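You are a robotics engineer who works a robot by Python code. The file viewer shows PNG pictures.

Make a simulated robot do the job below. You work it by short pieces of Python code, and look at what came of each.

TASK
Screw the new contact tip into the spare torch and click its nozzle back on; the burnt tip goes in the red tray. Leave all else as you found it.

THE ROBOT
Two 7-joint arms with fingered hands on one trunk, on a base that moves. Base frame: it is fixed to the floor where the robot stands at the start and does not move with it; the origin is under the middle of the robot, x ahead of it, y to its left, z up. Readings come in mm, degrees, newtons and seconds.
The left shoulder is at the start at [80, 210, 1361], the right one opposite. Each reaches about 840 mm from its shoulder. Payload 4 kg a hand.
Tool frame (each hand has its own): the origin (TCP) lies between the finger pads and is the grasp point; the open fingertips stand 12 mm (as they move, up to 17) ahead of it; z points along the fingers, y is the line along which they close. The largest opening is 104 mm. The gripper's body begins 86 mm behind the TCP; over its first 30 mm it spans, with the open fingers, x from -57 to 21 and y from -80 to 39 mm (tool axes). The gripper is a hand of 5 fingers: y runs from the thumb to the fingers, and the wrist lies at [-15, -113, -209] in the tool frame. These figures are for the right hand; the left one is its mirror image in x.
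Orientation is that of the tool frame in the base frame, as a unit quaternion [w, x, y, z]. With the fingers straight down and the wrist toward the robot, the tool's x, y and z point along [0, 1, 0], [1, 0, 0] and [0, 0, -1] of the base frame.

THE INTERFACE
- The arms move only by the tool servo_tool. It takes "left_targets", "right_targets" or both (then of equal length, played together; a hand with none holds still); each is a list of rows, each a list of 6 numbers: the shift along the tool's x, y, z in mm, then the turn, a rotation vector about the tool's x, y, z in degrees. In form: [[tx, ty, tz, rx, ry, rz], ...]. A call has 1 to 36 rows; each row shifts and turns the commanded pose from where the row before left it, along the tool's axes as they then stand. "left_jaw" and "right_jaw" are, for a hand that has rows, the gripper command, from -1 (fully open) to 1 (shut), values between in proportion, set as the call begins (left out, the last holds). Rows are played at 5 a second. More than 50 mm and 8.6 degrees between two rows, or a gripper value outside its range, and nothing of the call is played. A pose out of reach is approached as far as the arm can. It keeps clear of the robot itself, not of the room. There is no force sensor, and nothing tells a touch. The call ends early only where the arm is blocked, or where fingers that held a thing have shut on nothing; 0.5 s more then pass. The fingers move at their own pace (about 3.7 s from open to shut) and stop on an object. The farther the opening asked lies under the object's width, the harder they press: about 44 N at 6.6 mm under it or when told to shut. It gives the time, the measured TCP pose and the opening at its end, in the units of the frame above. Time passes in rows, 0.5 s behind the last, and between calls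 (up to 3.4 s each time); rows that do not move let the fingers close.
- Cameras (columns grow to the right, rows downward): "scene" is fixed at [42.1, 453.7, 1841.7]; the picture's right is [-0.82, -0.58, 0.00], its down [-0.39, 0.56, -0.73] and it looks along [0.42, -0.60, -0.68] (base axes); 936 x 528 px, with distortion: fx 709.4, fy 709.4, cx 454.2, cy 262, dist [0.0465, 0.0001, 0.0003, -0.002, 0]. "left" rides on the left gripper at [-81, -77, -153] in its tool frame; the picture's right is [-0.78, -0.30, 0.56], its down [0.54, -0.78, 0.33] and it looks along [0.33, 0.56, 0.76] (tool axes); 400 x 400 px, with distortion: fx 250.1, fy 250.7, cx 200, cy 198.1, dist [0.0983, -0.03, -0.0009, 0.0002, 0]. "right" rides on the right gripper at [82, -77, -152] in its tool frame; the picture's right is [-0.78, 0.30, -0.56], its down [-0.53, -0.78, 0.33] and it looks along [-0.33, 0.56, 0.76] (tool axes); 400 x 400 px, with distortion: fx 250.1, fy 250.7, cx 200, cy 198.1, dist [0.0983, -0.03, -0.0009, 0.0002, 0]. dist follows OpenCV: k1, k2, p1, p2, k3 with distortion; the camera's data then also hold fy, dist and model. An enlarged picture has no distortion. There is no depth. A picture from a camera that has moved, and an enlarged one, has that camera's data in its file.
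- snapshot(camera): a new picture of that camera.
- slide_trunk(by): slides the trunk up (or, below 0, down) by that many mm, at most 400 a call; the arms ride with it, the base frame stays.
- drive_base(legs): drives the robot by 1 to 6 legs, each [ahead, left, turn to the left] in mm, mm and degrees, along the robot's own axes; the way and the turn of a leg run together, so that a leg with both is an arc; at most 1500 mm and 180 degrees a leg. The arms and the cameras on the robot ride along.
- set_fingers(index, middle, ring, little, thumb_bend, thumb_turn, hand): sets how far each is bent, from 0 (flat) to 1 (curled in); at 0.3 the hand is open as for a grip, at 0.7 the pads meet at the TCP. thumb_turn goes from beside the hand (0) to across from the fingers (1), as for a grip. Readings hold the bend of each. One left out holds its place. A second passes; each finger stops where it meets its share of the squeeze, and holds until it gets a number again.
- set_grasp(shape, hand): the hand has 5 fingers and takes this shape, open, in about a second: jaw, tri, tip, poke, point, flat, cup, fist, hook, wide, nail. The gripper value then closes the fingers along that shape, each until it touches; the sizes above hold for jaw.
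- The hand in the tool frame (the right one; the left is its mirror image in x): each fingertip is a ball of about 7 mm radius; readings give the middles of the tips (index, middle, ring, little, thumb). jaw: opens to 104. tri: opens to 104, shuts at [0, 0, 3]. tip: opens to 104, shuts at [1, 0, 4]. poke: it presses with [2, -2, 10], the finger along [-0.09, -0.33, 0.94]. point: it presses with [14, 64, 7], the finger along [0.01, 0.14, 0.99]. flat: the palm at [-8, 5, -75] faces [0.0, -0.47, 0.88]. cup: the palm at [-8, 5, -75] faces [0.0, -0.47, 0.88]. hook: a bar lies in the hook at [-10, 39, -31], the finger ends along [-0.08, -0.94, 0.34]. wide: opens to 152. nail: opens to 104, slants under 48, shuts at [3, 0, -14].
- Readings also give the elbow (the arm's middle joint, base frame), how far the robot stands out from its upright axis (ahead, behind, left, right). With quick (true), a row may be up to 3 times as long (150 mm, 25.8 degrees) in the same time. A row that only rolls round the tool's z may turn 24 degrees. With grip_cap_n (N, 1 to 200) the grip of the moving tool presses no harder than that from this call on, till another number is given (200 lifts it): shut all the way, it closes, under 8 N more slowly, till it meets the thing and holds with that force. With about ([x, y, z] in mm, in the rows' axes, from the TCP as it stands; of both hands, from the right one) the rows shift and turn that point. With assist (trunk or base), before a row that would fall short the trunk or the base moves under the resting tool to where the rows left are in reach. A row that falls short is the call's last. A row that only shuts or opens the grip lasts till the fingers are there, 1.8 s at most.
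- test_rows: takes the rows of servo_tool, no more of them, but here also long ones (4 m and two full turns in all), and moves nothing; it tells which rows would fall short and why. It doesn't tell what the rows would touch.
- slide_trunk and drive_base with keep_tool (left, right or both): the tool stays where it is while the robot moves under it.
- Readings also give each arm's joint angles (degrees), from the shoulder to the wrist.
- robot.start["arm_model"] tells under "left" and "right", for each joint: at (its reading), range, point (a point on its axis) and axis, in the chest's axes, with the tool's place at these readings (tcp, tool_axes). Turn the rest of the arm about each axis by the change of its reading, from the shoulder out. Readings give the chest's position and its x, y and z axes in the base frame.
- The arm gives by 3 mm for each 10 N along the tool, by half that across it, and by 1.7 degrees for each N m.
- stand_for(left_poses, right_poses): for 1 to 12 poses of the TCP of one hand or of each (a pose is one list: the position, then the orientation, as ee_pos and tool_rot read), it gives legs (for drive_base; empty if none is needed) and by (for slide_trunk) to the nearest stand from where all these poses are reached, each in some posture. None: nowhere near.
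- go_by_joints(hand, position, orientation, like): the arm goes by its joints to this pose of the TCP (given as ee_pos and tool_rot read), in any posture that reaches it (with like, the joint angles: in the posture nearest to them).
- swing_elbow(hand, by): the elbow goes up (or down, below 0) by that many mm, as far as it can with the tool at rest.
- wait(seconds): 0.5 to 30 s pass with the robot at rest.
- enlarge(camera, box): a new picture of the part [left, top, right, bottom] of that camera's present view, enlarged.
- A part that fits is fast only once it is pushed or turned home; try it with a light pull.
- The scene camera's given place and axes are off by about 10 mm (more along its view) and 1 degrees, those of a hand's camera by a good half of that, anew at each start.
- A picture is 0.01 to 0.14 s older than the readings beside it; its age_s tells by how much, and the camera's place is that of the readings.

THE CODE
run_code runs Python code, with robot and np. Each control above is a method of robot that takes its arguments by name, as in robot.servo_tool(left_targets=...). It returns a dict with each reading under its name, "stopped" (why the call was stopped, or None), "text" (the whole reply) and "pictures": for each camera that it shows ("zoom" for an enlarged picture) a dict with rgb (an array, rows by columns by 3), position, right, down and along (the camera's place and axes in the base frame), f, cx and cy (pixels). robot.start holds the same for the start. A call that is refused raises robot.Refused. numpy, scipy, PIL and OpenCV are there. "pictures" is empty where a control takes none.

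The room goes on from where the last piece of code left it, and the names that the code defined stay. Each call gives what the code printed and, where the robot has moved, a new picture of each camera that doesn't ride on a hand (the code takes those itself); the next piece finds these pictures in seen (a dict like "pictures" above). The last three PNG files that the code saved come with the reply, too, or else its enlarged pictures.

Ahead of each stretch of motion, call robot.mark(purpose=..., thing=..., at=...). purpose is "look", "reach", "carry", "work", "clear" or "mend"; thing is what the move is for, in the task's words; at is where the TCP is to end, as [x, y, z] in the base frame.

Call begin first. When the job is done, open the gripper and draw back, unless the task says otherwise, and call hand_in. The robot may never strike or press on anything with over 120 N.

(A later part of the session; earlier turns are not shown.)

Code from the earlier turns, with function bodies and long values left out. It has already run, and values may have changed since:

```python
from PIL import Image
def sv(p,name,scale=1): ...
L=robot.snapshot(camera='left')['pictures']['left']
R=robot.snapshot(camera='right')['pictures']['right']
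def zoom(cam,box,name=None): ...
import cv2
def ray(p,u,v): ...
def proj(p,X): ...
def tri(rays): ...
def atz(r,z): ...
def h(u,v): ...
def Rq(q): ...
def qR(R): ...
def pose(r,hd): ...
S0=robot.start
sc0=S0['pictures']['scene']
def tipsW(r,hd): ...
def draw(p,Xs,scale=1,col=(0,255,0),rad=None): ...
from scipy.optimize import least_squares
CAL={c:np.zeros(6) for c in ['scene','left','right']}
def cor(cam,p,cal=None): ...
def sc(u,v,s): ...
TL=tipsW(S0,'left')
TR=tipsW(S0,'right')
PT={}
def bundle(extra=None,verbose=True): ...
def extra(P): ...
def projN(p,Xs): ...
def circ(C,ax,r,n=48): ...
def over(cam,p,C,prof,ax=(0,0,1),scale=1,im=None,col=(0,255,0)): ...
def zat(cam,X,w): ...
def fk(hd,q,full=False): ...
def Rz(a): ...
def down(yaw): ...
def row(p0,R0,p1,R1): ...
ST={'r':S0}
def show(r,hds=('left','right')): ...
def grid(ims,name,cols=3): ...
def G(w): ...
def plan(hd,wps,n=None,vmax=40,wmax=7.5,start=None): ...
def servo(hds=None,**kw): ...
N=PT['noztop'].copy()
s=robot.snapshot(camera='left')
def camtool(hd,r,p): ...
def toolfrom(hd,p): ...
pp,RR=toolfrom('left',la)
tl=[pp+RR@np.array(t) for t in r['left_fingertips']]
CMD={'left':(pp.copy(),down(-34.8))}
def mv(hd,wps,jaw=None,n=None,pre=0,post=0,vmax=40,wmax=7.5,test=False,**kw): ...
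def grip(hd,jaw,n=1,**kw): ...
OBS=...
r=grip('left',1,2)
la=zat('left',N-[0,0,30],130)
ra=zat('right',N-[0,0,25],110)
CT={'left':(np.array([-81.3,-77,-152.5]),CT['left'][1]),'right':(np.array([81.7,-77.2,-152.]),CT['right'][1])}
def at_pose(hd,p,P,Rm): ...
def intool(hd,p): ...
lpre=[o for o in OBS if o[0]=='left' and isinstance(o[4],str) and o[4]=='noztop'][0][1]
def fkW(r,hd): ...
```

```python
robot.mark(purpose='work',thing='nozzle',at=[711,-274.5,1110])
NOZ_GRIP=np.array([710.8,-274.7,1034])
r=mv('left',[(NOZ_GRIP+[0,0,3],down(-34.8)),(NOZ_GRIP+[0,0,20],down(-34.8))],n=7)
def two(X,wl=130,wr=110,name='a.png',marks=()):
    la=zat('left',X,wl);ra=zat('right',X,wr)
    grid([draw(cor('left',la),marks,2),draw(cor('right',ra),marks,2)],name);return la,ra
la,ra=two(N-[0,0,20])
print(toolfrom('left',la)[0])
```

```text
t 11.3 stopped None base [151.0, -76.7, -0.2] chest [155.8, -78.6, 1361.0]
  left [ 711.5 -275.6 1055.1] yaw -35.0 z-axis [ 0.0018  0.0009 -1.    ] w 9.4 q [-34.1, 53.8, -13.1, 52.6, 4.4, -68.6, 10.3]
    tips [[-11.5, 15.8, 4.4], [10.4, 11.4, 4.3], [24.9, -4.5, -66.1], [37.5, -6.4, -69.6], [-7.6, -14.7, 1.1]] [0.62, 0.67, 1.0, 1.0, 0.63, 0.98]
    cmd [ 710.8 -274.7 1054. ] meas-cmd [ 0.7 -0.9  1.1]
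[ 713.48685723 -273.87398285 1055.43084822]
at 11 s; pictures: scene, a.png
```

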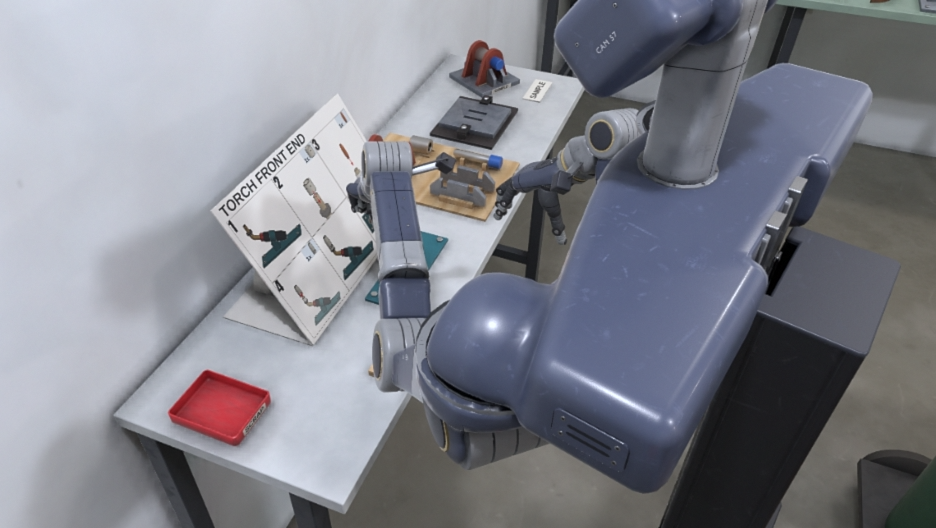

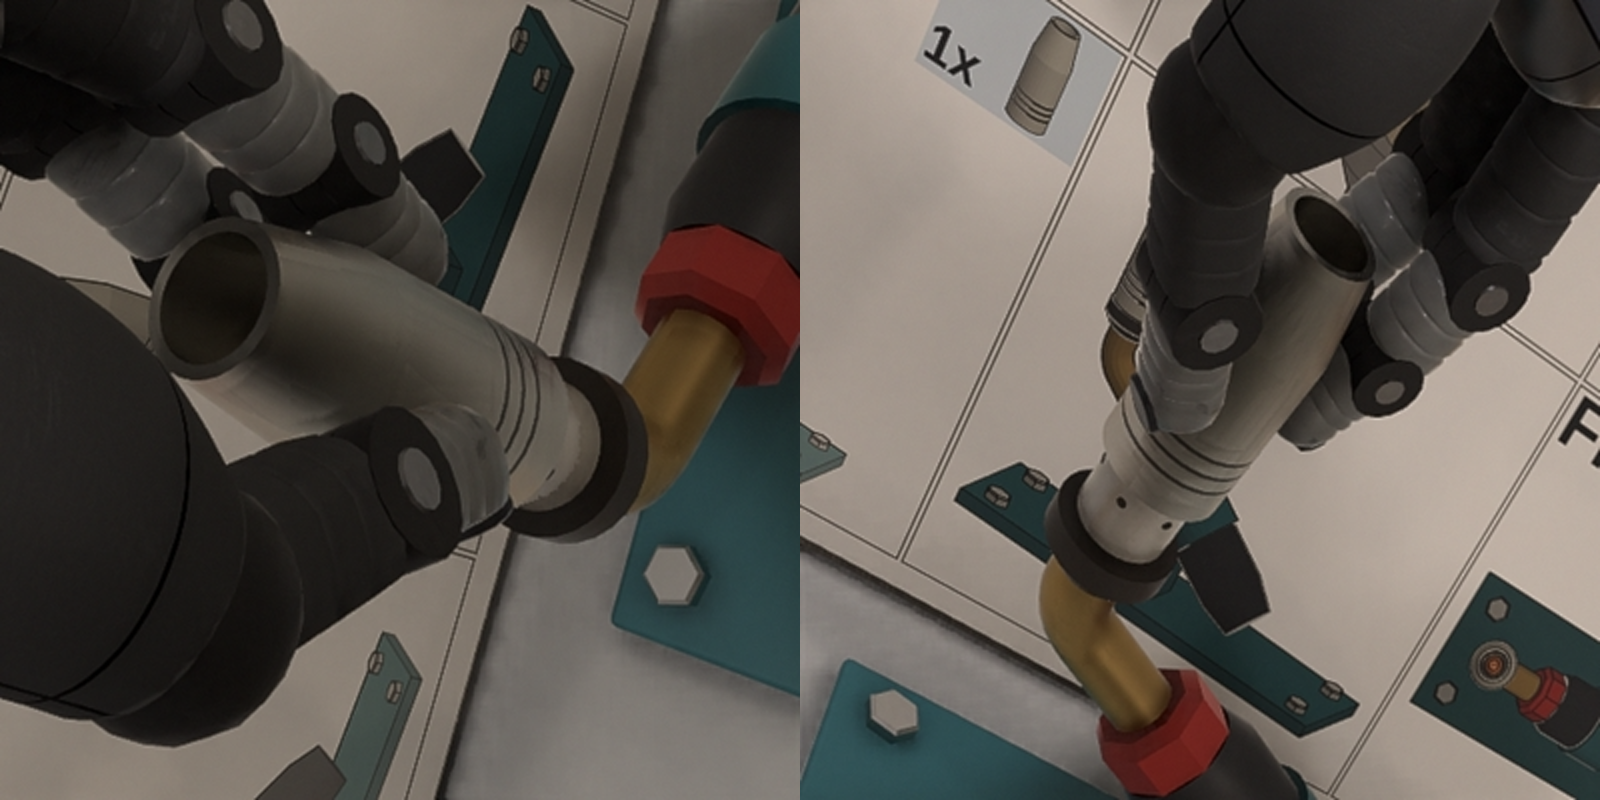

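```python
r=mv('left',[(NOZ_GRIP+[0.5,0.5,44],down(-34.8))],n=6,grip_cap_n=14)
la,ra=two(N-[0,0,0],140,120)
print(toolfrom('left',la)[0])
```

```text
t 12.9 stopped None base [151.0, -76.8, -0.2] chest [155.6, -78.1, 1361.3]
  left [ 711.2 -275.8 1078.8] yaw -35.1 z-axis [-0.0018 -0.0009 -1.    ] w 15.8 q [-34.1, 55.9, -12.8, 53.7, 5.0, -72.0, 10.0]
    tips [[-7.7, 12.6, 3.8], [7.8, 15.3, 3.8], [24.9, -4.5, -66.1], [37.5, -6.4, -69.6], [1.0, -19.2, 3.1]] [0.65, 0.64, 1.0, 1.0, 0.62, 1.0]
    cmd [ 711.3 -274.2 1078. ] meas-cmd [-0.1 -1.6  0.8]
[ 711.78881384 -274.21321525 1078.86539595]
at 13 s; pictures: scene, a.png
```

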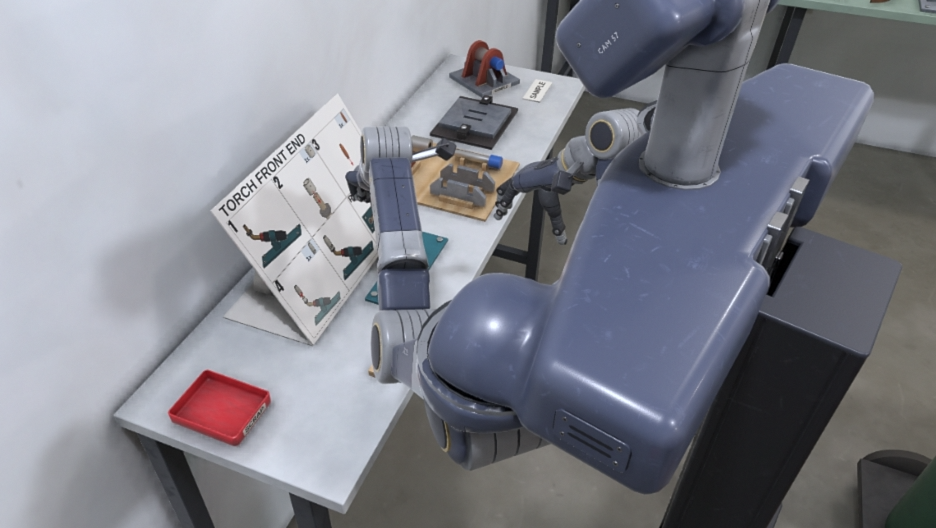

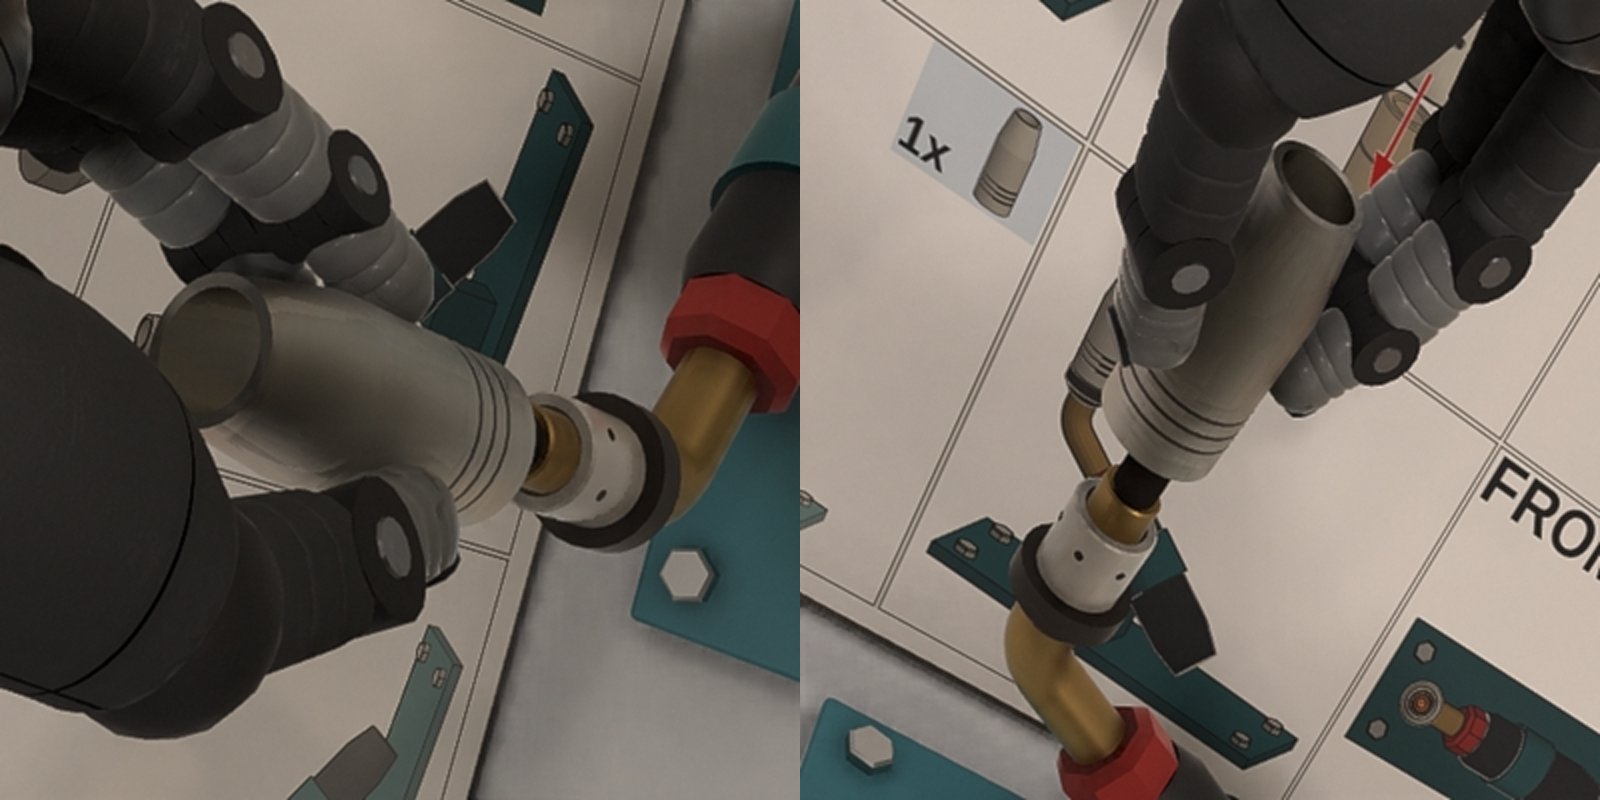

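```python
NOZ_REF=(la,ra,ST['r'])
CMD['right']=(np.array([468.3,-363.8,1114.]),down(-.2))
AX=np.array([712.3,-274.8])
PARK=np.array([610,320,1110.])
wl=[(NOZ_GRIP+[.5,.5,70],down(-34.8)),([690,-215,1125],down(-30)),([630,50,1125],down(-8)),(PARK,down(12))]
rl=plan('left',wl[:1],n=3,start=CMD['left'])
rl=[[0,0,-7,0,0,0],[0,0,-9,0,0,0],[0,0,-10,0,0,0]]+plan('left',wl[1:],start=(wl[0][0],wl[0][1]))
wr=[([600,-350,1110],down(-60)),([*AX,1084],down(-120))]
rr=plan('right',wr,start=CMD['right'])
print(len(rl),len(rr))
n=max(len(rl),len(rr)+5);rr=[[0.]*6]*(n-len(rr))+rr;rl=rl+[[0.]*6]*(n-len(rl))
print(robot.test_rows(left_targets=rl+[[0.]*6]*10,right_targets=rr+[[0,0,38,0,0,0]]+[[0,0,0,0,0,-30]]*9)['text'])
```

```text
22 20
every row is in reach
left fingertips at the last pose, as now bent (base frame): [[625.0, 315.0, 1109.0], [624.0, 331.0, 1109.0], [602.0, 344.0, 1179.0], [598.0, 355.0, 1183.0], [592.0, 317.0, 1110.0]]
right fingertips at the last pose, as now bent (base frame): [[659.0, -250.0, 1043.0], [666.0, -235.0, 1042.0], [675.0, -220.0, 1046.0], [684.0, -208.0, 1065.0], [763.0, -303.0, 1044.0]]
at 13 s; pictures: scene
```

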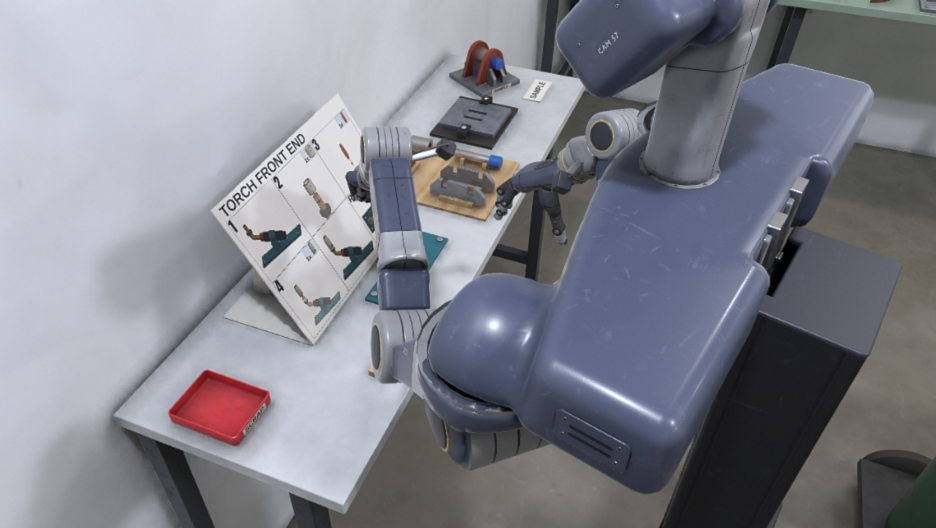

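```python
robot.mark(purpose='reach',thing='burnt tip (nozzle held aside)',at=[712,-275,1046])
r=robot.set_grasp(shape='tri',hand='right');ST['r']=r
r=servo(left_targets=rl,right_targets=rr,right_jaw=G(30))
CMD['left']=(PARK.copy(),down(12));CMD['right']=(np.array([*AX,1084.]),down(-120))
TT=np.array([*AX,1059.5])
def sr(X,ws=88,wr=110,name='a.png',marks=(),rad=None):
    s_=zat('scene',X,ws);r_=zat('right',X,wr)
    grid([draw(cor('scene',s_),marks,2,rad=rad)[126:926,536:1336],draw(cor('right',r_),marks,2,rad=rad)],name);return s_,r_
sa,ra=sr(TT-[0,0,5],88,130,marks=[TT]+tipsW(r,'right'))
print(toolfrom('right',ra)[0])
```

```text
t 20.1 stopped None base [151.0, -76.7, -0.2] chest [155.3, -76.1, 1361.8]
  left [ 612.7  320.4 1110.4] yaw 11.8 z-axis [-0.0028 -0.0003 -1.    ] w 15.1 q [22.1, 29.7, 14.9, 108.0, 7.9, -102.8, -21.3]
    tips [[-8.9, 14.2, 5.1], [8.8, 15.5, 4.1], [24.9, -4.5, -66.1], [37.5, -6.4, -69.6], [-0.7, -17.8, 2.8]] [0.63, 0.64, 1.0, 1.0, 0.63, 1.0]
  right [ 712.9 -274.1 1083.9] yaw -119.8 z-axis [-0.003  -0.0034 -1.    ] w 29.3 q [-28.1, 65.6, 42.8, 45.3, -74.9, -115.4, 106.9]
    tips [[8.0, 22.1, 4.5], [-9.4, 21.8, 4.6], [-24.7, -7.4, -55.4], [-36.2, -8.0, -61.9], [-0.5, -23.3, 3.2]] [0.59, 0.59, 0.95, 0.96, 0.59, 1.0]
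[ 711.92112231 -275.88278114 1083.41825493]
at 20 s; pictures: scene, a.png
```

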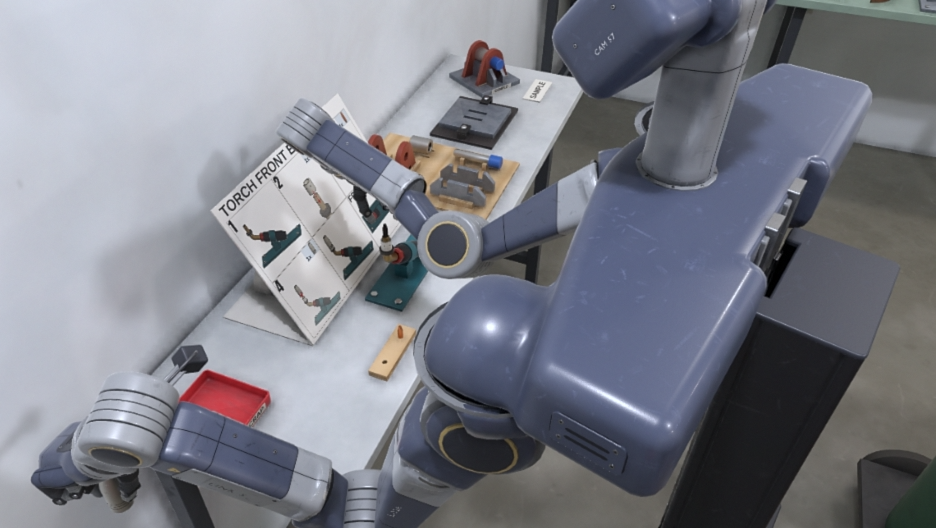

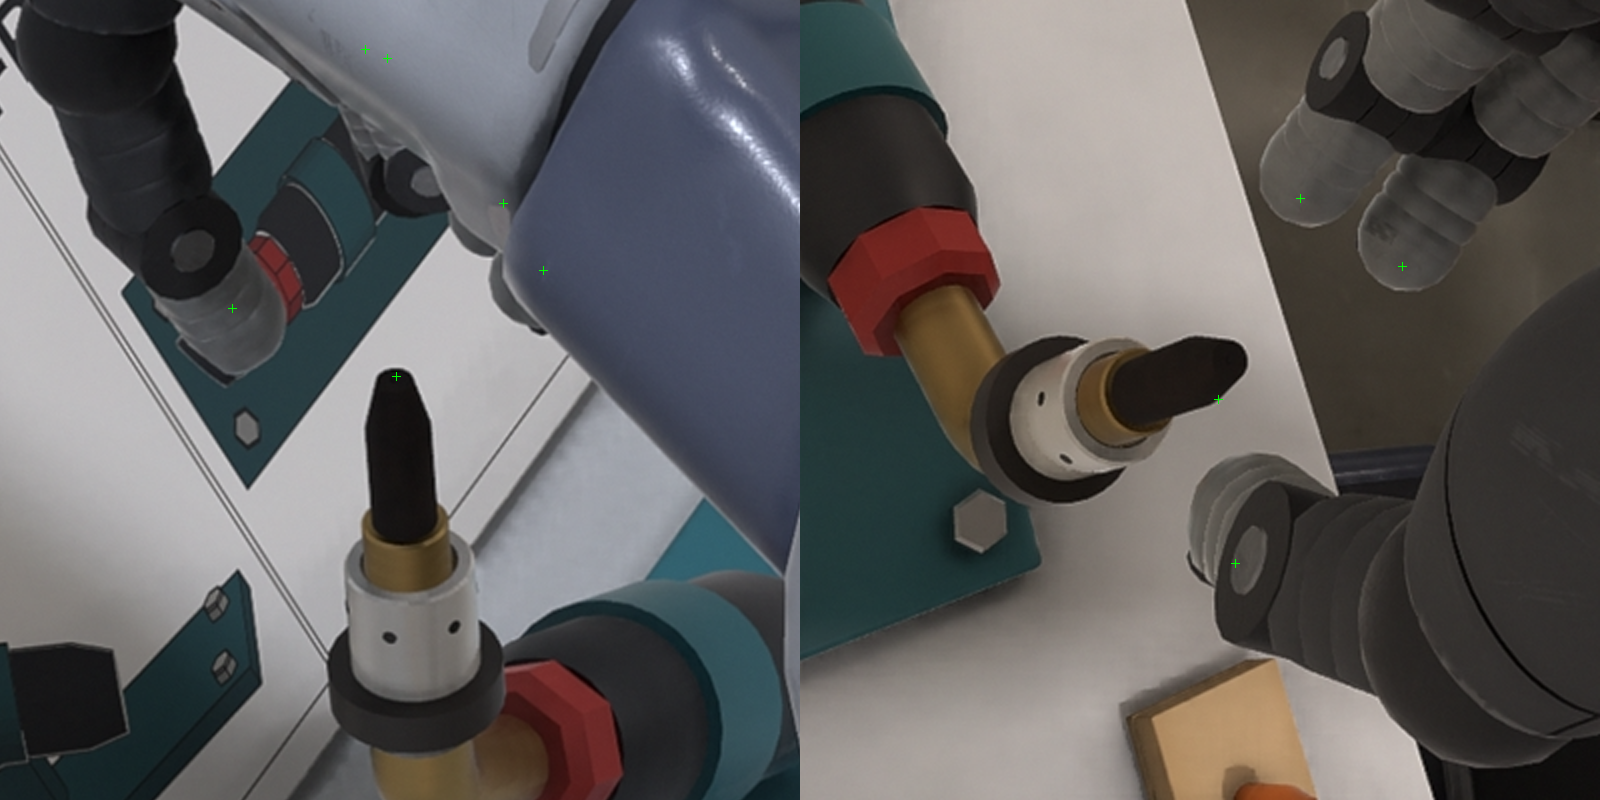

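```python
print(r['right_elbow'],r['left_elbow'])
def patches(cam,names,half=75,s=2.5,cols=4,name='a.png'):
    full=robot.snapshot(camera=cam)['pictures'][cam];out=[];ims=[]
    for n in names:
        X=PT[n];u,v=proj(cor(cam,full),X);H,W=full['rgb'].shape[:2]
        if not(4<u<W-4 and 4<v<H-4) or (X-full['position'])@full['along']<0: continue
        p=zat(cam,X,67 if cam!='scene' else 88);u,v=proj(cor(cam,p),X)
        x0=int(np.clip(round(u)-half,0,W-2*half));y0=int(np.clip(round(v)-half,0,H-2*half))
        im=cv2.resize(p['rgb'][y0:y0+2*half,x0:x0+2*half],(400,400),interpolation=cv2.INTER_CUBIC)
        im=(255*(im/255.)**.7).astype(np.uint8)
        k=400/(2*half);uu,vv=(u-x0+.5)*k-.5,(v-y0+.5)*k-.5
        cv2.drawMarker(im,(int(round(uu)),int(round(vv))),(0,255,0),cv2.MARKER_CROSS,9,1)
        cv2.putText(im,n,(5,20),0,.6,(255,255,0),1)
        out.append((n,p,x0,y0,k,len(ims)%cols*400,len(ims)//cols*400));ims.append(im)
    grid(ims,name,cols);return {o[0]:o[1:] for o in out}
def pick(PA,n,u,v):
    p,x0,y0,k,ox,oy=PA[n];return p,(u-ox+.5)/k-.5+x0,(v-oy+.5)/k-.5+y0
PT['burnt']=TT.copy()
PA=patches('right',['burnt','boltA','boltB','boltC','boltD','tiptop','hole','blockcorner','bc1','bc2'])
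PS=patches('scene',['burnt','tiptop','hole','blockcorner','bc1','bc2','boltA','boltB'],half=40,name='b.png')
R_pre=r
```

```text
[459.5, -147.1, 1224.8] [353.9, 180.1, 1091.6]
at 20 s; pictures: a.png, b.png
```

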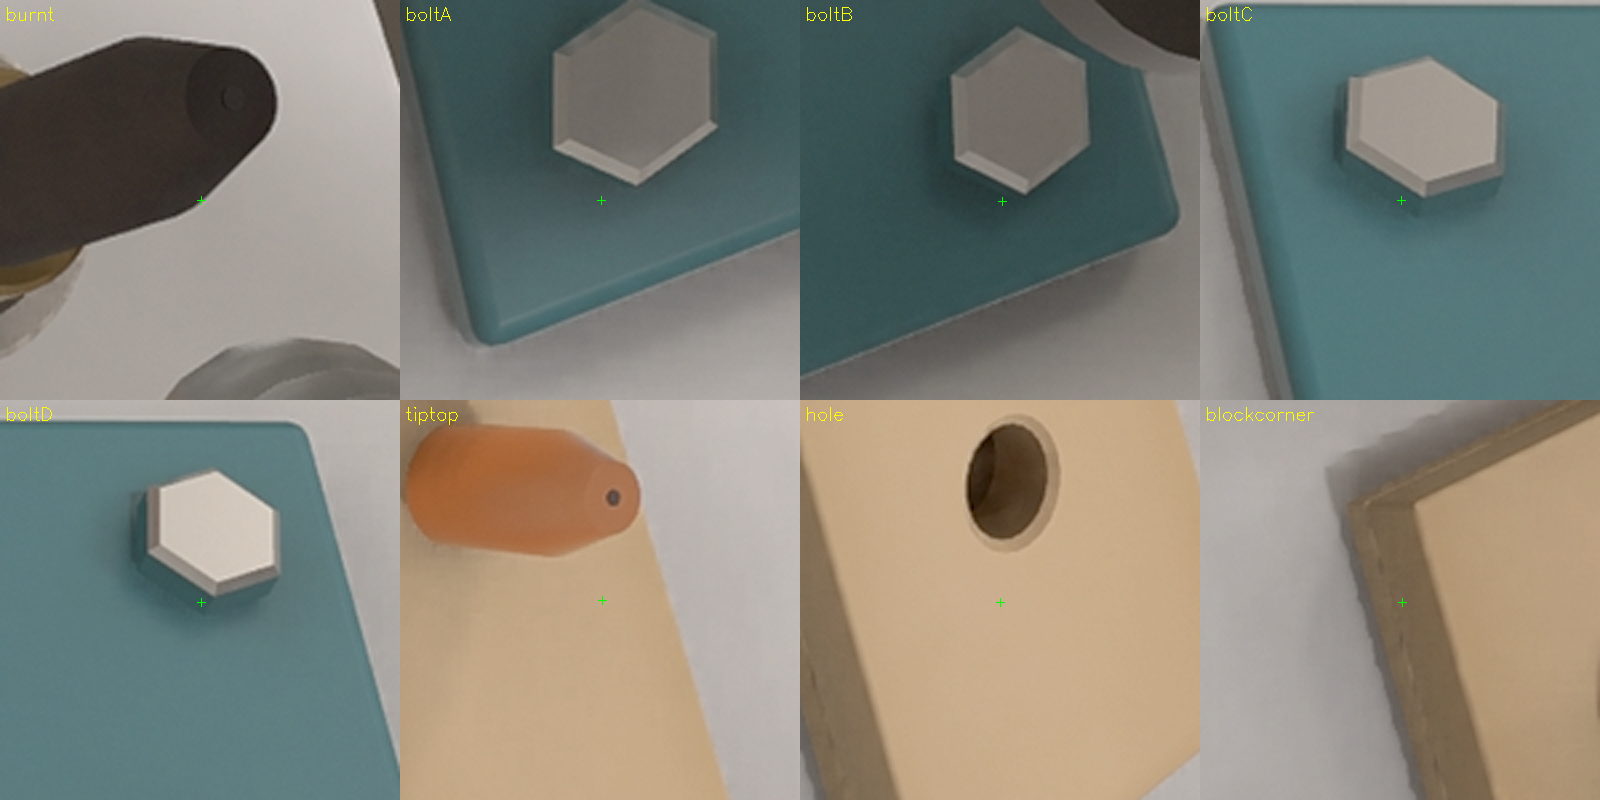

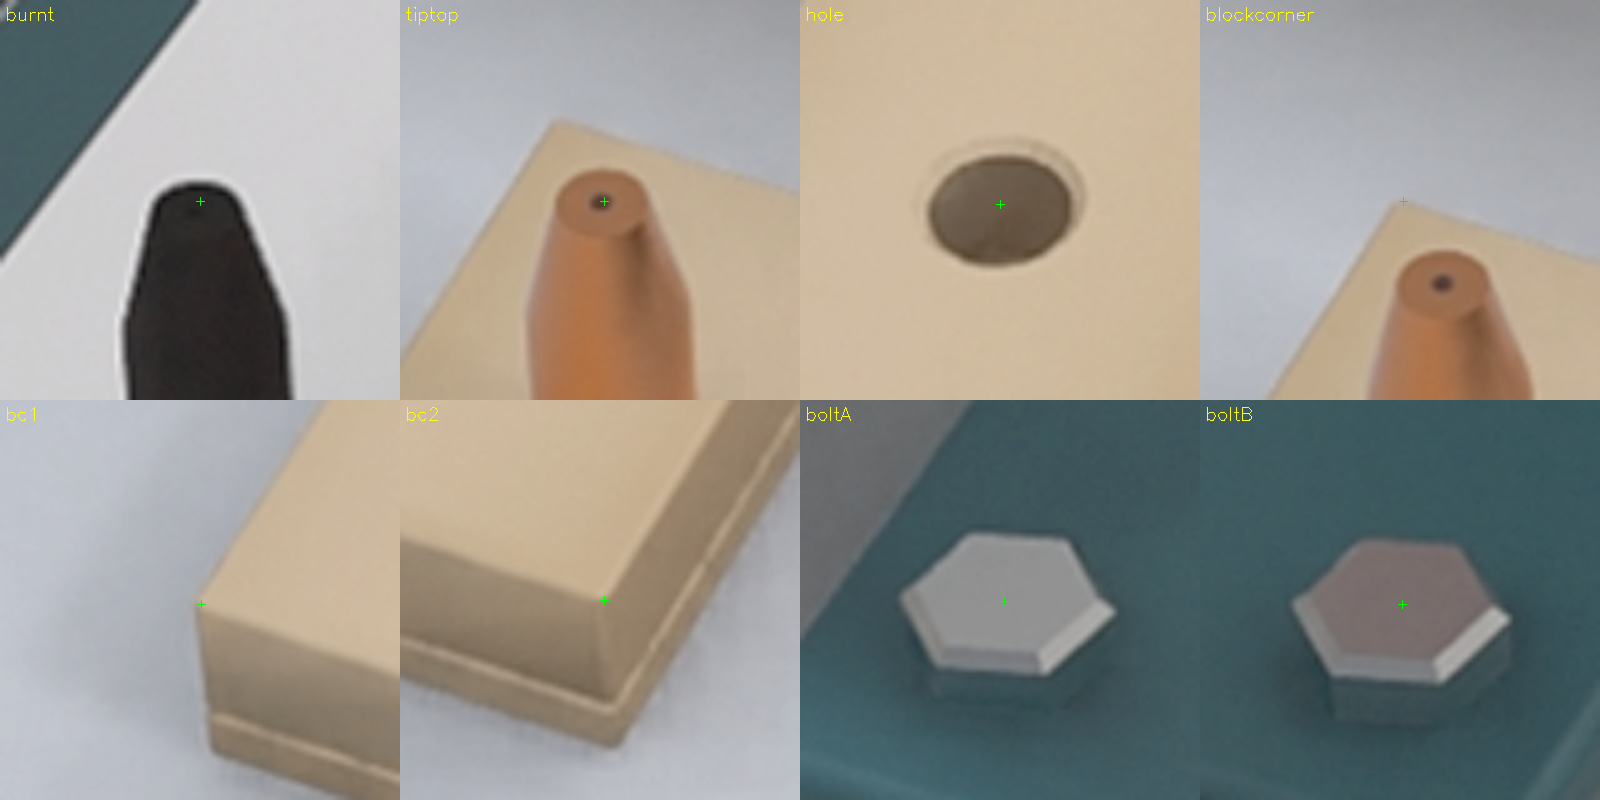

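```python
def orth(M):
    U,_,Vt=np.linalg.svd(M);return U@Vt
CT={'right':(np.array([81.6,-77,-152.4]),orth(np.array([[-.775,.2958,-.5585],[-.5355,-.7768,.3315],[-.3358,.556,.7603]]).T)),
    'left':(np.array([-81.4,-77,-152.6]),orth(np.array([[-.775,-.2958,.5585],[.5355,-.7768,.3315],[.3358,.556,.7603]]).T))}
STOP={}
def sid(hd,p):
    k=(hd,)+tuple(np.round(p['position'],1))
    if k not in STOP: STOP[k]={'pri':[toolfrom(hd,p)],'x':np.zeros(6)}
    return k
def addread(hd,p,r): STOP[sid(hd,p)]['pri'].append(pose(r,hd))
def stoppose(k,x=None):
    x=STOP[k]['x'] if x is None else x;P,Rm=STOP[k]['pri'][0]
    return P+x[:3],cv2.Rodrigues(np.radians(x[3:]))[0]@Rm
def dcam(p,u,v):
    q=dict(p);q['right'],q['down'],q['along']=np.eye(3);return ray(q,u,v)[1]
O2=[]
def ob(cam,p,u,v,tgt,sig=.25): O2.append((cam,None if cam=='scene' else sid(cam,p),dcam(p,u,v),tgt,sig))
kL0,kR0=sid('left',L),sid('right',R);addread('left',L,S0);addread('right',R,S0)
FL,FR=np.array(S0['left_fingertips']),np.array(S0['right_fingertips'])
Fm=(FR+FL*[-1,1,1])/2
for i,o in enumerate(OBS):
    if isinstance(o[4],str): ob(*o[:5],.3 if o[4] in('noztop','boltA','boltB','boltC','boltD','tiptop','hole') else o[5])
    else:
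        for k,TW,m in((kL0,TL,[-1,1,1]),(kR0,TR,[1,1,1])):
            for j in range(5):
                if np.allclose(TW[j],o[4]): ob(*o[:4],(k,Fm[j]*m),.7 if j<4 else 1.5)
for n,uv in {'burnt':(232,97),'boltA':(638,89),'boltB':(1025,108),'boltC':(1430,122),'boltD':(217,526),'tiptop':(613,497),'hole':(1013,483),'blockcorner':(1414,503)}.items(): ob('right',*pick(PA,n,*uv),n,.2)
for n,uv in {'burnt':(196,212),'tiptop':(600,202),'hole':(1002,200),'blockcorner':(1399,199),'bc1':(199,601),'bc2':(602,603),'boltA':(1007,593),'boltB':(1403,599)}.items(): ob('scene',*pick(PS,n,*uv),n,.2)
k1=sid('right',ra);addread('right',ra,R_pre);F1=np.array(R_pre['right_fingertips'])
ob('right',ra,*h(510,178),(k1,F1[0]),.7);ob('right',ra,*h(607,243),(k1,F1[1]),.7)
ob('scene',sa,*h(237+536,326+126),(k1,F1[4]),1.);ob('scene',sa,*h(537+536,281+126),(k1,F1[0]),1.2)
# left pre-grasp stop, seen by both hand cameras
k2=sid('left',lpre);STOP[k2]['pri'].append((np.array([714.7,-275.1,1085.4]),STOP[k2]['pri'][0][1]))
F2=np.array([[-8.4,34,3.7],[8.8,33.8,3.8]]);rpre=[o for o in OBS if o[0]=='right' and isinstance(o[4],str) and o[4]=='noztop'][-1][1]
ob('left',lpre,*h(263,122),(k2,F2[0]),.7);ob('left',lpre,*h(162,187),(k2,F2[1]),.7)
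ob('right',rpre,*h(581,327),(k2,F2[0]),.7);ob('right',rpre,*h(540,259),(k2,F2[1]),.7)
SC0=(np.array(sc0['position'],float),orth(np.array([sc0['right'],sc0['down'],sc0['along']]).T))
def bundle2(extra=None,names_show=()):
    from collections import Counter
    cnt=Counter(o[3] for o in O2 if isinstance(o[3],str));names=sorted(n for n in cnt if cnt[n]>1)
    obs=[o for o in O2 if not isinstance(o[3],str) or o[3] in names];cams=['scene','left','right'];ks=list(STOP)
    x0=np.concatenate([CAL[c] for c in cams]+[STOP[k]['x'] for k in ks]+[PT[n] for n in names]);o0=18+6*len(ks)
    def res(x):
        cal={c:x[6*i:6*i+6] for i,c in enumerate(cams)};P={n:x[o0+3*i:o0+3+3*i] for i,n in enumerate(names)}
        SP={k:stoppose(k,x[18+6*i:24+6*i]) for i,k in enumerate(ks)}
        M={}
        for c in cams:
            p,Rm=SC0 if c=='scene' else CT[c];M[c]=(p+Rm@cal[c][:3],Rm@cv2.Rodrigues(np.radians(cal[c][3:]))[0])
        out=[]
        for cam,k,dc,t,sg in obs:
            X=P[t] if isinstance(t,str) else SP[t[0]][0]+SP[t[0]][1]@t[1]
            if k: X=SP[k][1].T@(X-SP[k][0])
            c=M[cam][1].T@(X-M[cam][0]);out+=list((c[:2]-dc[:2]/dc[2]*c[2])/sg)
        for c in cams:
            k=1 if c=='scene' else .6
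            out+=list(cal[c][:3]/(np.array([10,10,15])*k))+list(cal[c][3:]/k)
        for k in ks:
            for p,Rm in STOP[k]['pri']:
                D=SP[k][1]@Rm.T
                out+=list((SP[k][0]-p)/.85)+list(np.degrees([D[2,1],D[0,2],D[1,0]])/.14)
        if extra: out+=list(extra(P))
        return np.array(out)
    s=least_squares(res,x0,method='lm');sd=np.sqrt(np.diag(np.linalg.inv(s.jac.T@s.jac)))
    for i,c in enumerate(cams): CAL[c]=s.x[6*i:6*i+6]
    for i,k in enumerate(ks): STOP[k]['x']=s.x[18+6*i:24+6*i]
    for i,n in enumerate(names):
        PT[n]=s.x[o0+3*i:o0+3+3*i]
        if n in names_show: print(n,PT[n].round(1),sd[o0+3*i:o0+3+3*i].round(1))
    print({c:CAL[c].round(2) for c in cams},'cost',round(s.cost,1),'dof',len(s.fun)-len(s.x))
    for i,o in enumerate(obs):
        e=np.hypot(*s.fun[2*i:2*i+2])
        if e>2.2: print('  big',i,o[0],o[3] if isinstance(o[3],str) else o[3][1],(s.fun[2*i:2*i+2]*o[4]).round(2))
def extra2(P): return extra(P)+list((P['burnt']-P['noztop'])[:2]/.3)
bundle2(extra2,('burnt','noztop','tiptop','tipbase','hole','boltA','bc2low'))
Pk,Rk=stoppose(k1);print(Pk,Rk[:,2],'burnt in tool',Rk.T@(PT['burnt']-Pk))
for k in STOP: print(k[0],stoppose(k)[0].round(1),STOP[k]['x'].round(2))
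```

```text
bc2low [ 583.9 -111.1  879.4] [1.1 0.6 1.4]
boltA [ 733.4 -255.2  893.1] [0.5 0.5 0.7]
burnt [ 711.7 -275.7 1060.4] [0.5 0.4 0.6]
hole [ 606.8 -134.   894.3] [0.5 0.5 0.7]
noztop [ 711.7 -275.7 1065.7] [0.5 0.4 0.6]
tipbase [ 621.7 -196.7  893.8] [0.9 0.6 1.1]
tiptop [ 621.3 -196.3  921.2] [0.4 0.4 0.6]
{'scene': array([ -8.64,  -7.62, -11.02,   1.12,   0.35,  -0.43]), 'left': array([ 1.53, -0.42, -8.27,  0.13, -0.26, -0.25]), 'right': array([ 6.22, -4.75, -9.47, -0.21,  0.6 , -0.18])} cost 79.5 dof 146
  big 16 right boltA [ 0.83 -0.08]
  big 81 scene [ 8.  22.1  4.5] [-4.88 -8.15]
[ 711.02990282 -274.0489456  1082.5349183 ] [-0.00020749 -0.00282568 -0.99999599] burnt in tool [ 1.41344097  1.05940993 22.15882862]
left [ 500.7   76.7 1030.5] [-0.49 -0.19  0.5   0.02 -0.04  0.03]
right [ 318. -287. 1114.] [ 1.67 -0.06  0.52  0.01  0.03  0.04]
right [ 468.  -363.3 1114. ] [ 1.29 -0.82  0.3  -0.11 -0.07 -0.07]
left [ 714.8 -275.1 1085. ] [-0.26 -1.46  0.5   0.02  0.01 -0.02]
right [ 468.8 -364.4 1113.4] [ 0.77  0.65  0.66  0.05 -0.14  0.08]
right [ 711.  -274.  1082.5] [-0.98  1.48 -0.51  0.04  0.09 -0.02]
at 20 s; pictures: none, as the robot has not moved
```

```python
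O2=[o for o in O2 if not(o[0]=='scene' and not isinstance(o[3],str) and o[3][0]==k1 and o[3][1][0]==8.0)]
bundle2(extra2,('burnt','noztop','tiptop','tipbase','hole','boltA','bc2low'))
Pk,Rk=stoppose(k1);print(Pk,Rk[:,2],'burnt in tool',Rk.T@(PT['burnt']-Pk))
for k in STOP: print(k[0],stoppose(k)[0].round(1),STOP[k]['x'].round(2))
def fix(hd,p): return at_pose(hd,p,*stoppose(sid(hd,p)))
PROF=[(0,2.7),(-8.5,5),(-28,5),(-28,6.5),(-35,9.7),(-54,9.7),(-54,13)]
grid([over('scene',sa,PT['burnt'],PROF,scale=2)[126:926,536:1336],over('right',fix('right',ra),PT['burnt'],PROF,scale=2)],'a.png')
```

```text
bc2low [ 583.9 -111.5  878.8] [1.1 0.6 1.4]
boltA [ 733.4 -255.5  892.3] [0.5 0.5 0.7]
burnt [ 711.7 -276.1 1059.4] [0.5 0.4 0.6]
hole [ 606.8 -134.3  893.6] [0.5 0.5 0.7]
noztop [ 711.6 -276.  1064.9] [0.5 0.4 0.6]
tipbase [ 621.8 -197.1  893. ] [0.9 0.6 1.1]
tiptop [ 621.3 -196.6  920.5] [0.4 0.4 0.6]
{'scene': array([-7.81, -6.38, -9.01,  1.15,  0.32, -0.41]), 'left': array([ 1.6 , -0.31, -8.01,  0.16, -0.27, -0.25]), 'right': array([ 6.14, -4.51, -8.18, -0.21,  0.61, -0.2 ])} cost 42.4 dof 144
  big 16 right boltA [ 0.81 -0.09]
[ 711.98866412 -274.12448887 1083.07623102] [-0.00029639 -0.0028211  -0.99999598] burnt in tool [ 0.67052018  1.77237721 23.65332066]
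left [ 500.4   76.5 1030.4] [-0.79 -0.41  0.34  0.02 -0.02  0.02]
right [ 317.8 -286.7 1114. ] [1.44 0.27 0.47 0.01 0.02 0.02]
right [ 467.7 -363.1 1114.1] [ 1.02 -0.62  0.4  -0.08 -0.06 -0.06]
left [ 714.6 -275.3 1084.6] [-0.5  -1.66  0.08  0.02  0.01 -0.02]
right [ 468.7 -364.3 1113.5] [ 0.66  0.79  0.74  0.05 -0.13  0.11]
right [ 712.  -274.1 1083.1] [-0.02  1.41  0.03  0.04  0.1   0.  ]
at 20 s; pictures: a.png
```

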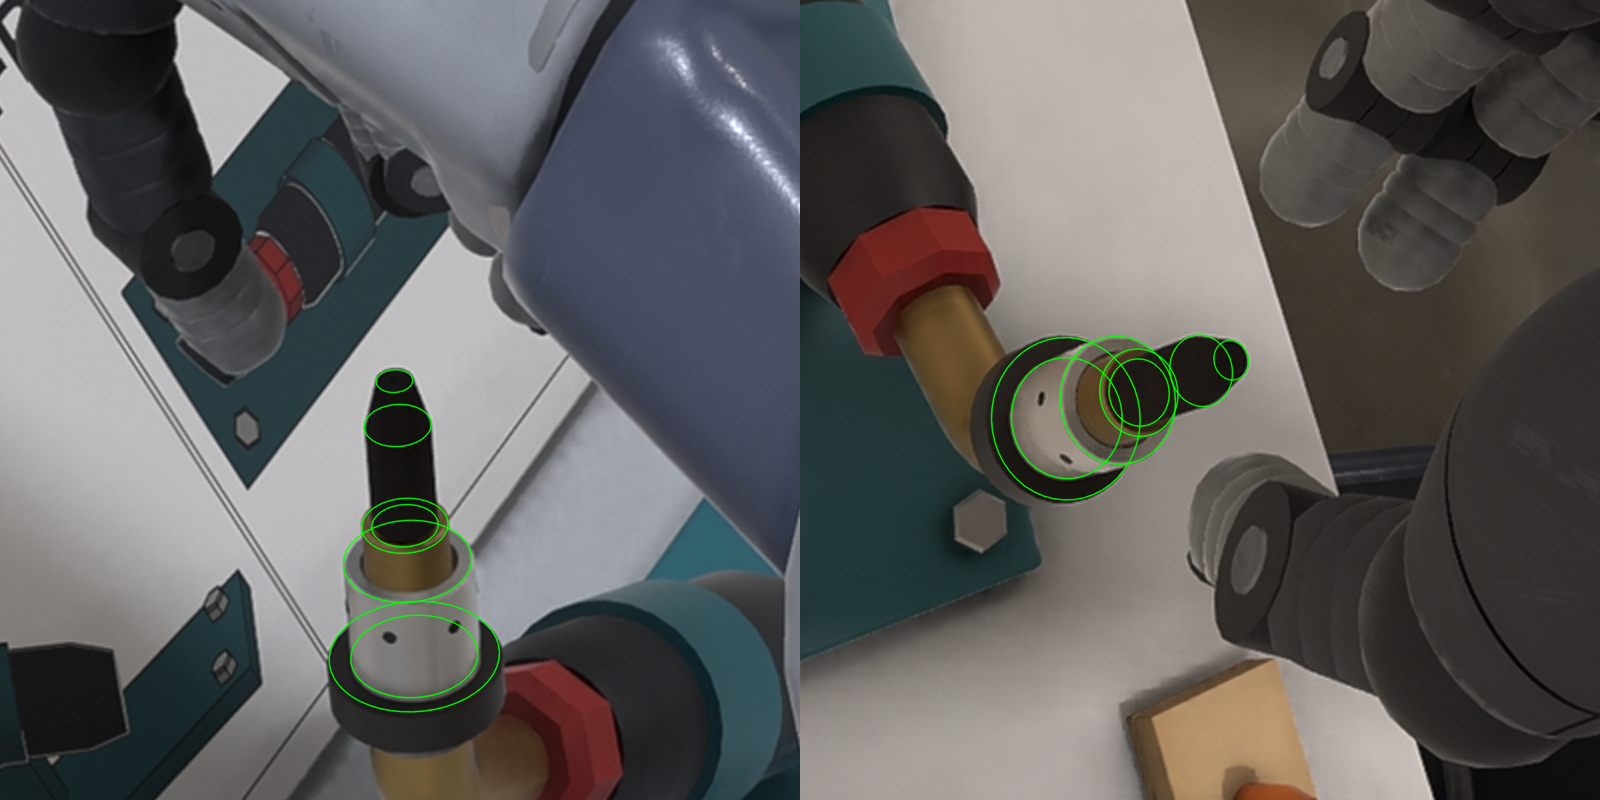

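```python
AX=PT['burnt'][:2].copy()
CMD['right']=(np.array([712.1,-274.3,1083.3]),down(-120))
r=mv('right',[(np.array([*AX,1046.5])-down(-120)@[-.2,.5,0],down(-120))],jaw=G(22),n=4)
r=grip('right',1,1,grip_cap_n=18)
print(r['left_fingertips'])
sa,ra=sr(TT-[0,0,12],88,110)
```

```text
t 21.4 stopped None base [151.0, -76.8, -0.2] chest [155.4, -76.0, 1361.9]
  right [ 714.4 -275.2 1047.4] yaw -119.9 z-axis [-0.0024 -0.0014 -1.    ] w 21.3 q [-28.5, 64.2, 48.4, 42.3, -77.0, -110.2, 110.3]
    tips [[9.3, 18.1, 4.5], [-9.7, 17.4, 3.9], [-24.7, -7.4, -55.4], [-37.4, -7.6, -61.8], [0.2, -18.9, 2.9]] [0.61, 0.62, 0.95, 0.96, 0.62, 1.0]
    cmd [ 712.1 -275.7 1046.5] meas-cmd [2.3 0.5 0.9]
t 23.1 stopped None base [151.0, -76.7, -0.2] chest [157.2, -74.8, 1360.3]
  right [ 712.6 -273.6 1045.9] yaw -119.8 z-axis [-0.0024 -0.0014 -1.    ] w 0.3 q [-28.6, 64.2, 48.4, 42.3, -76.9, -110.2, 110.3]
    tips [[8.8, 4.6, 3.4], [-9.6, 6.6, 4.4], [-25.2, -6.7, -61.3], [-36.4, -7.8, -67.5], [0.3, -6.4, 2.7]] [0.71, 0.7, 0.99, 1.0, 0.7, 1.0]
    meas-cmd [ 0.5  2.1 -0.6]
[[-8.9, 14.2, 5.1], [8.8, 15.5, 4.1], [24.9, -4.5, -66.1], [37.5, -6.4, -69.6], [0.1, -17.8, 2.7]]
at 23 s; pictures: scene, a.png
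```

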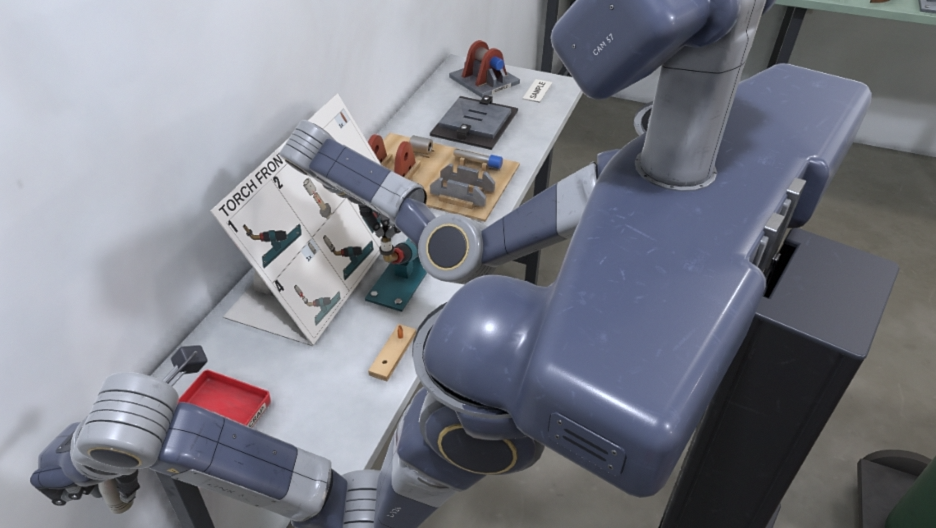

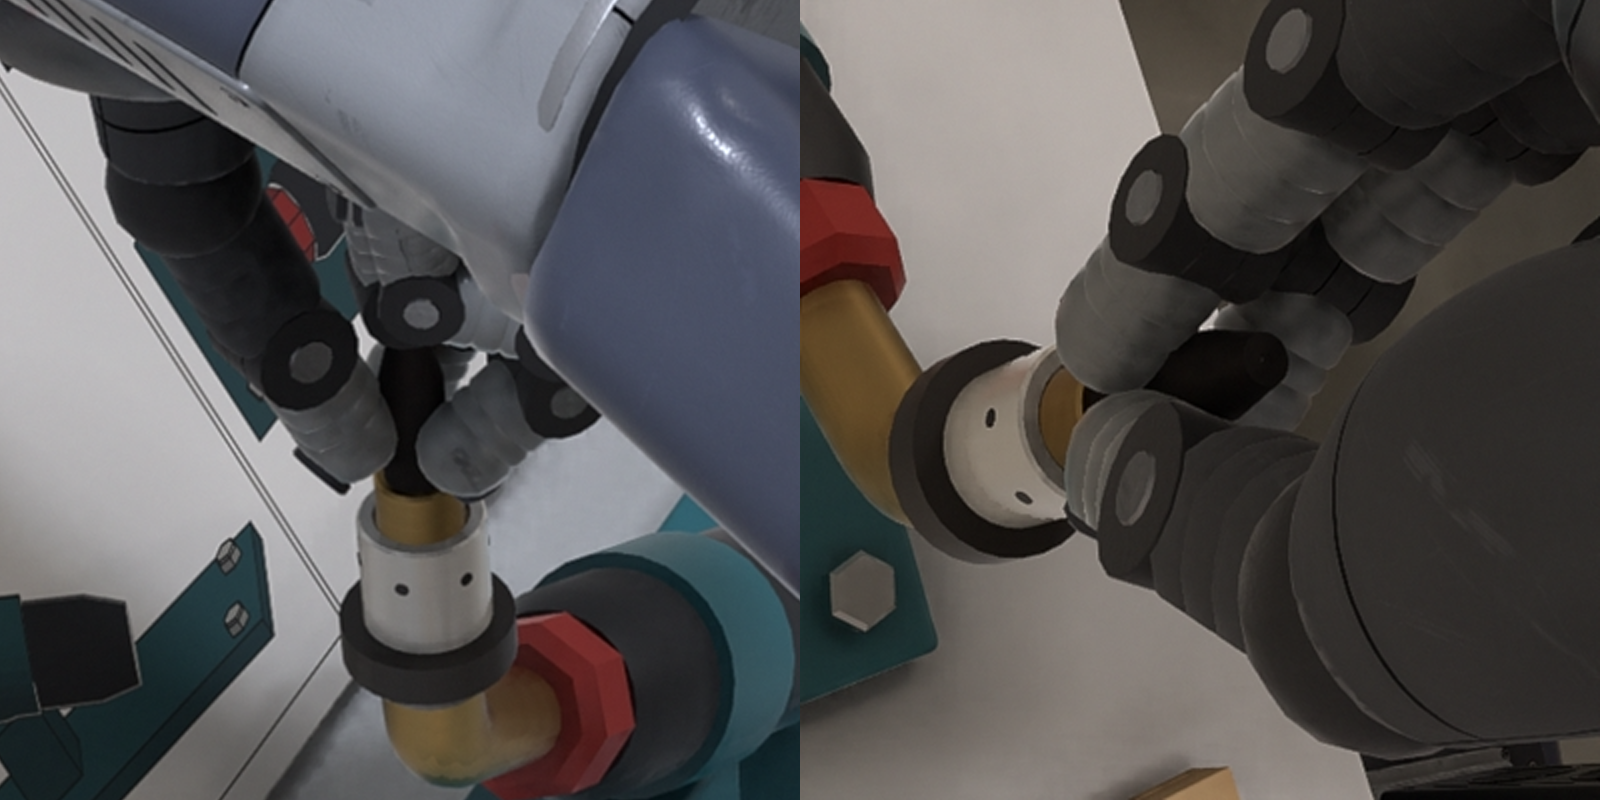

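```python
for z in (-12,-13,-14): print(atz(ray(intool('right',ra),*h(465,356)),z).round(2), atz(ray(intool('right',ra),*h(63,590)),z+167.1).round(2))
print(down(-119.85).T@(PT['boltB']-PT['burnt']))
try: print(robot.test_rows(right_targets=[[0,0,0,0,0,-20]]*12,about=[-.5,2,0])['text'])
except Exception as e: print(e)
SB=[362,212,412,262]
def tipview(): return zoom('scene',[308,195,464,283])
v0=tipview();print(v0['f'])
Image.fromarray(over('scene',v0,PT['burnt'],PROF,scale=4)[500:1400,1450:2350]).save('a.png')
```

```text
[ -1.37   3.56 -12.  ] [-30.43   9.22 155.1 ]
[ -0.82   3.04 -13.  ] [-30.08   8.95 154.1 ]
[ -0.27   2.51 -14.  ] [-29.73   8.69 153.1 ]
[-29.42351084   6.92400895 167.12333246]
every row is in reach
right fingertips at the last pose, as now bent (base frame): [[702.0, -278.0, 1044.0], [716.0, -268.0, 1043.0], [737.0, -272.0, 1108.0], [747.0, -267.0, 1114.0], [714.0, -285.0, 1044.0]]
4241.4
at 23 s; pictures: scene, a.png
```

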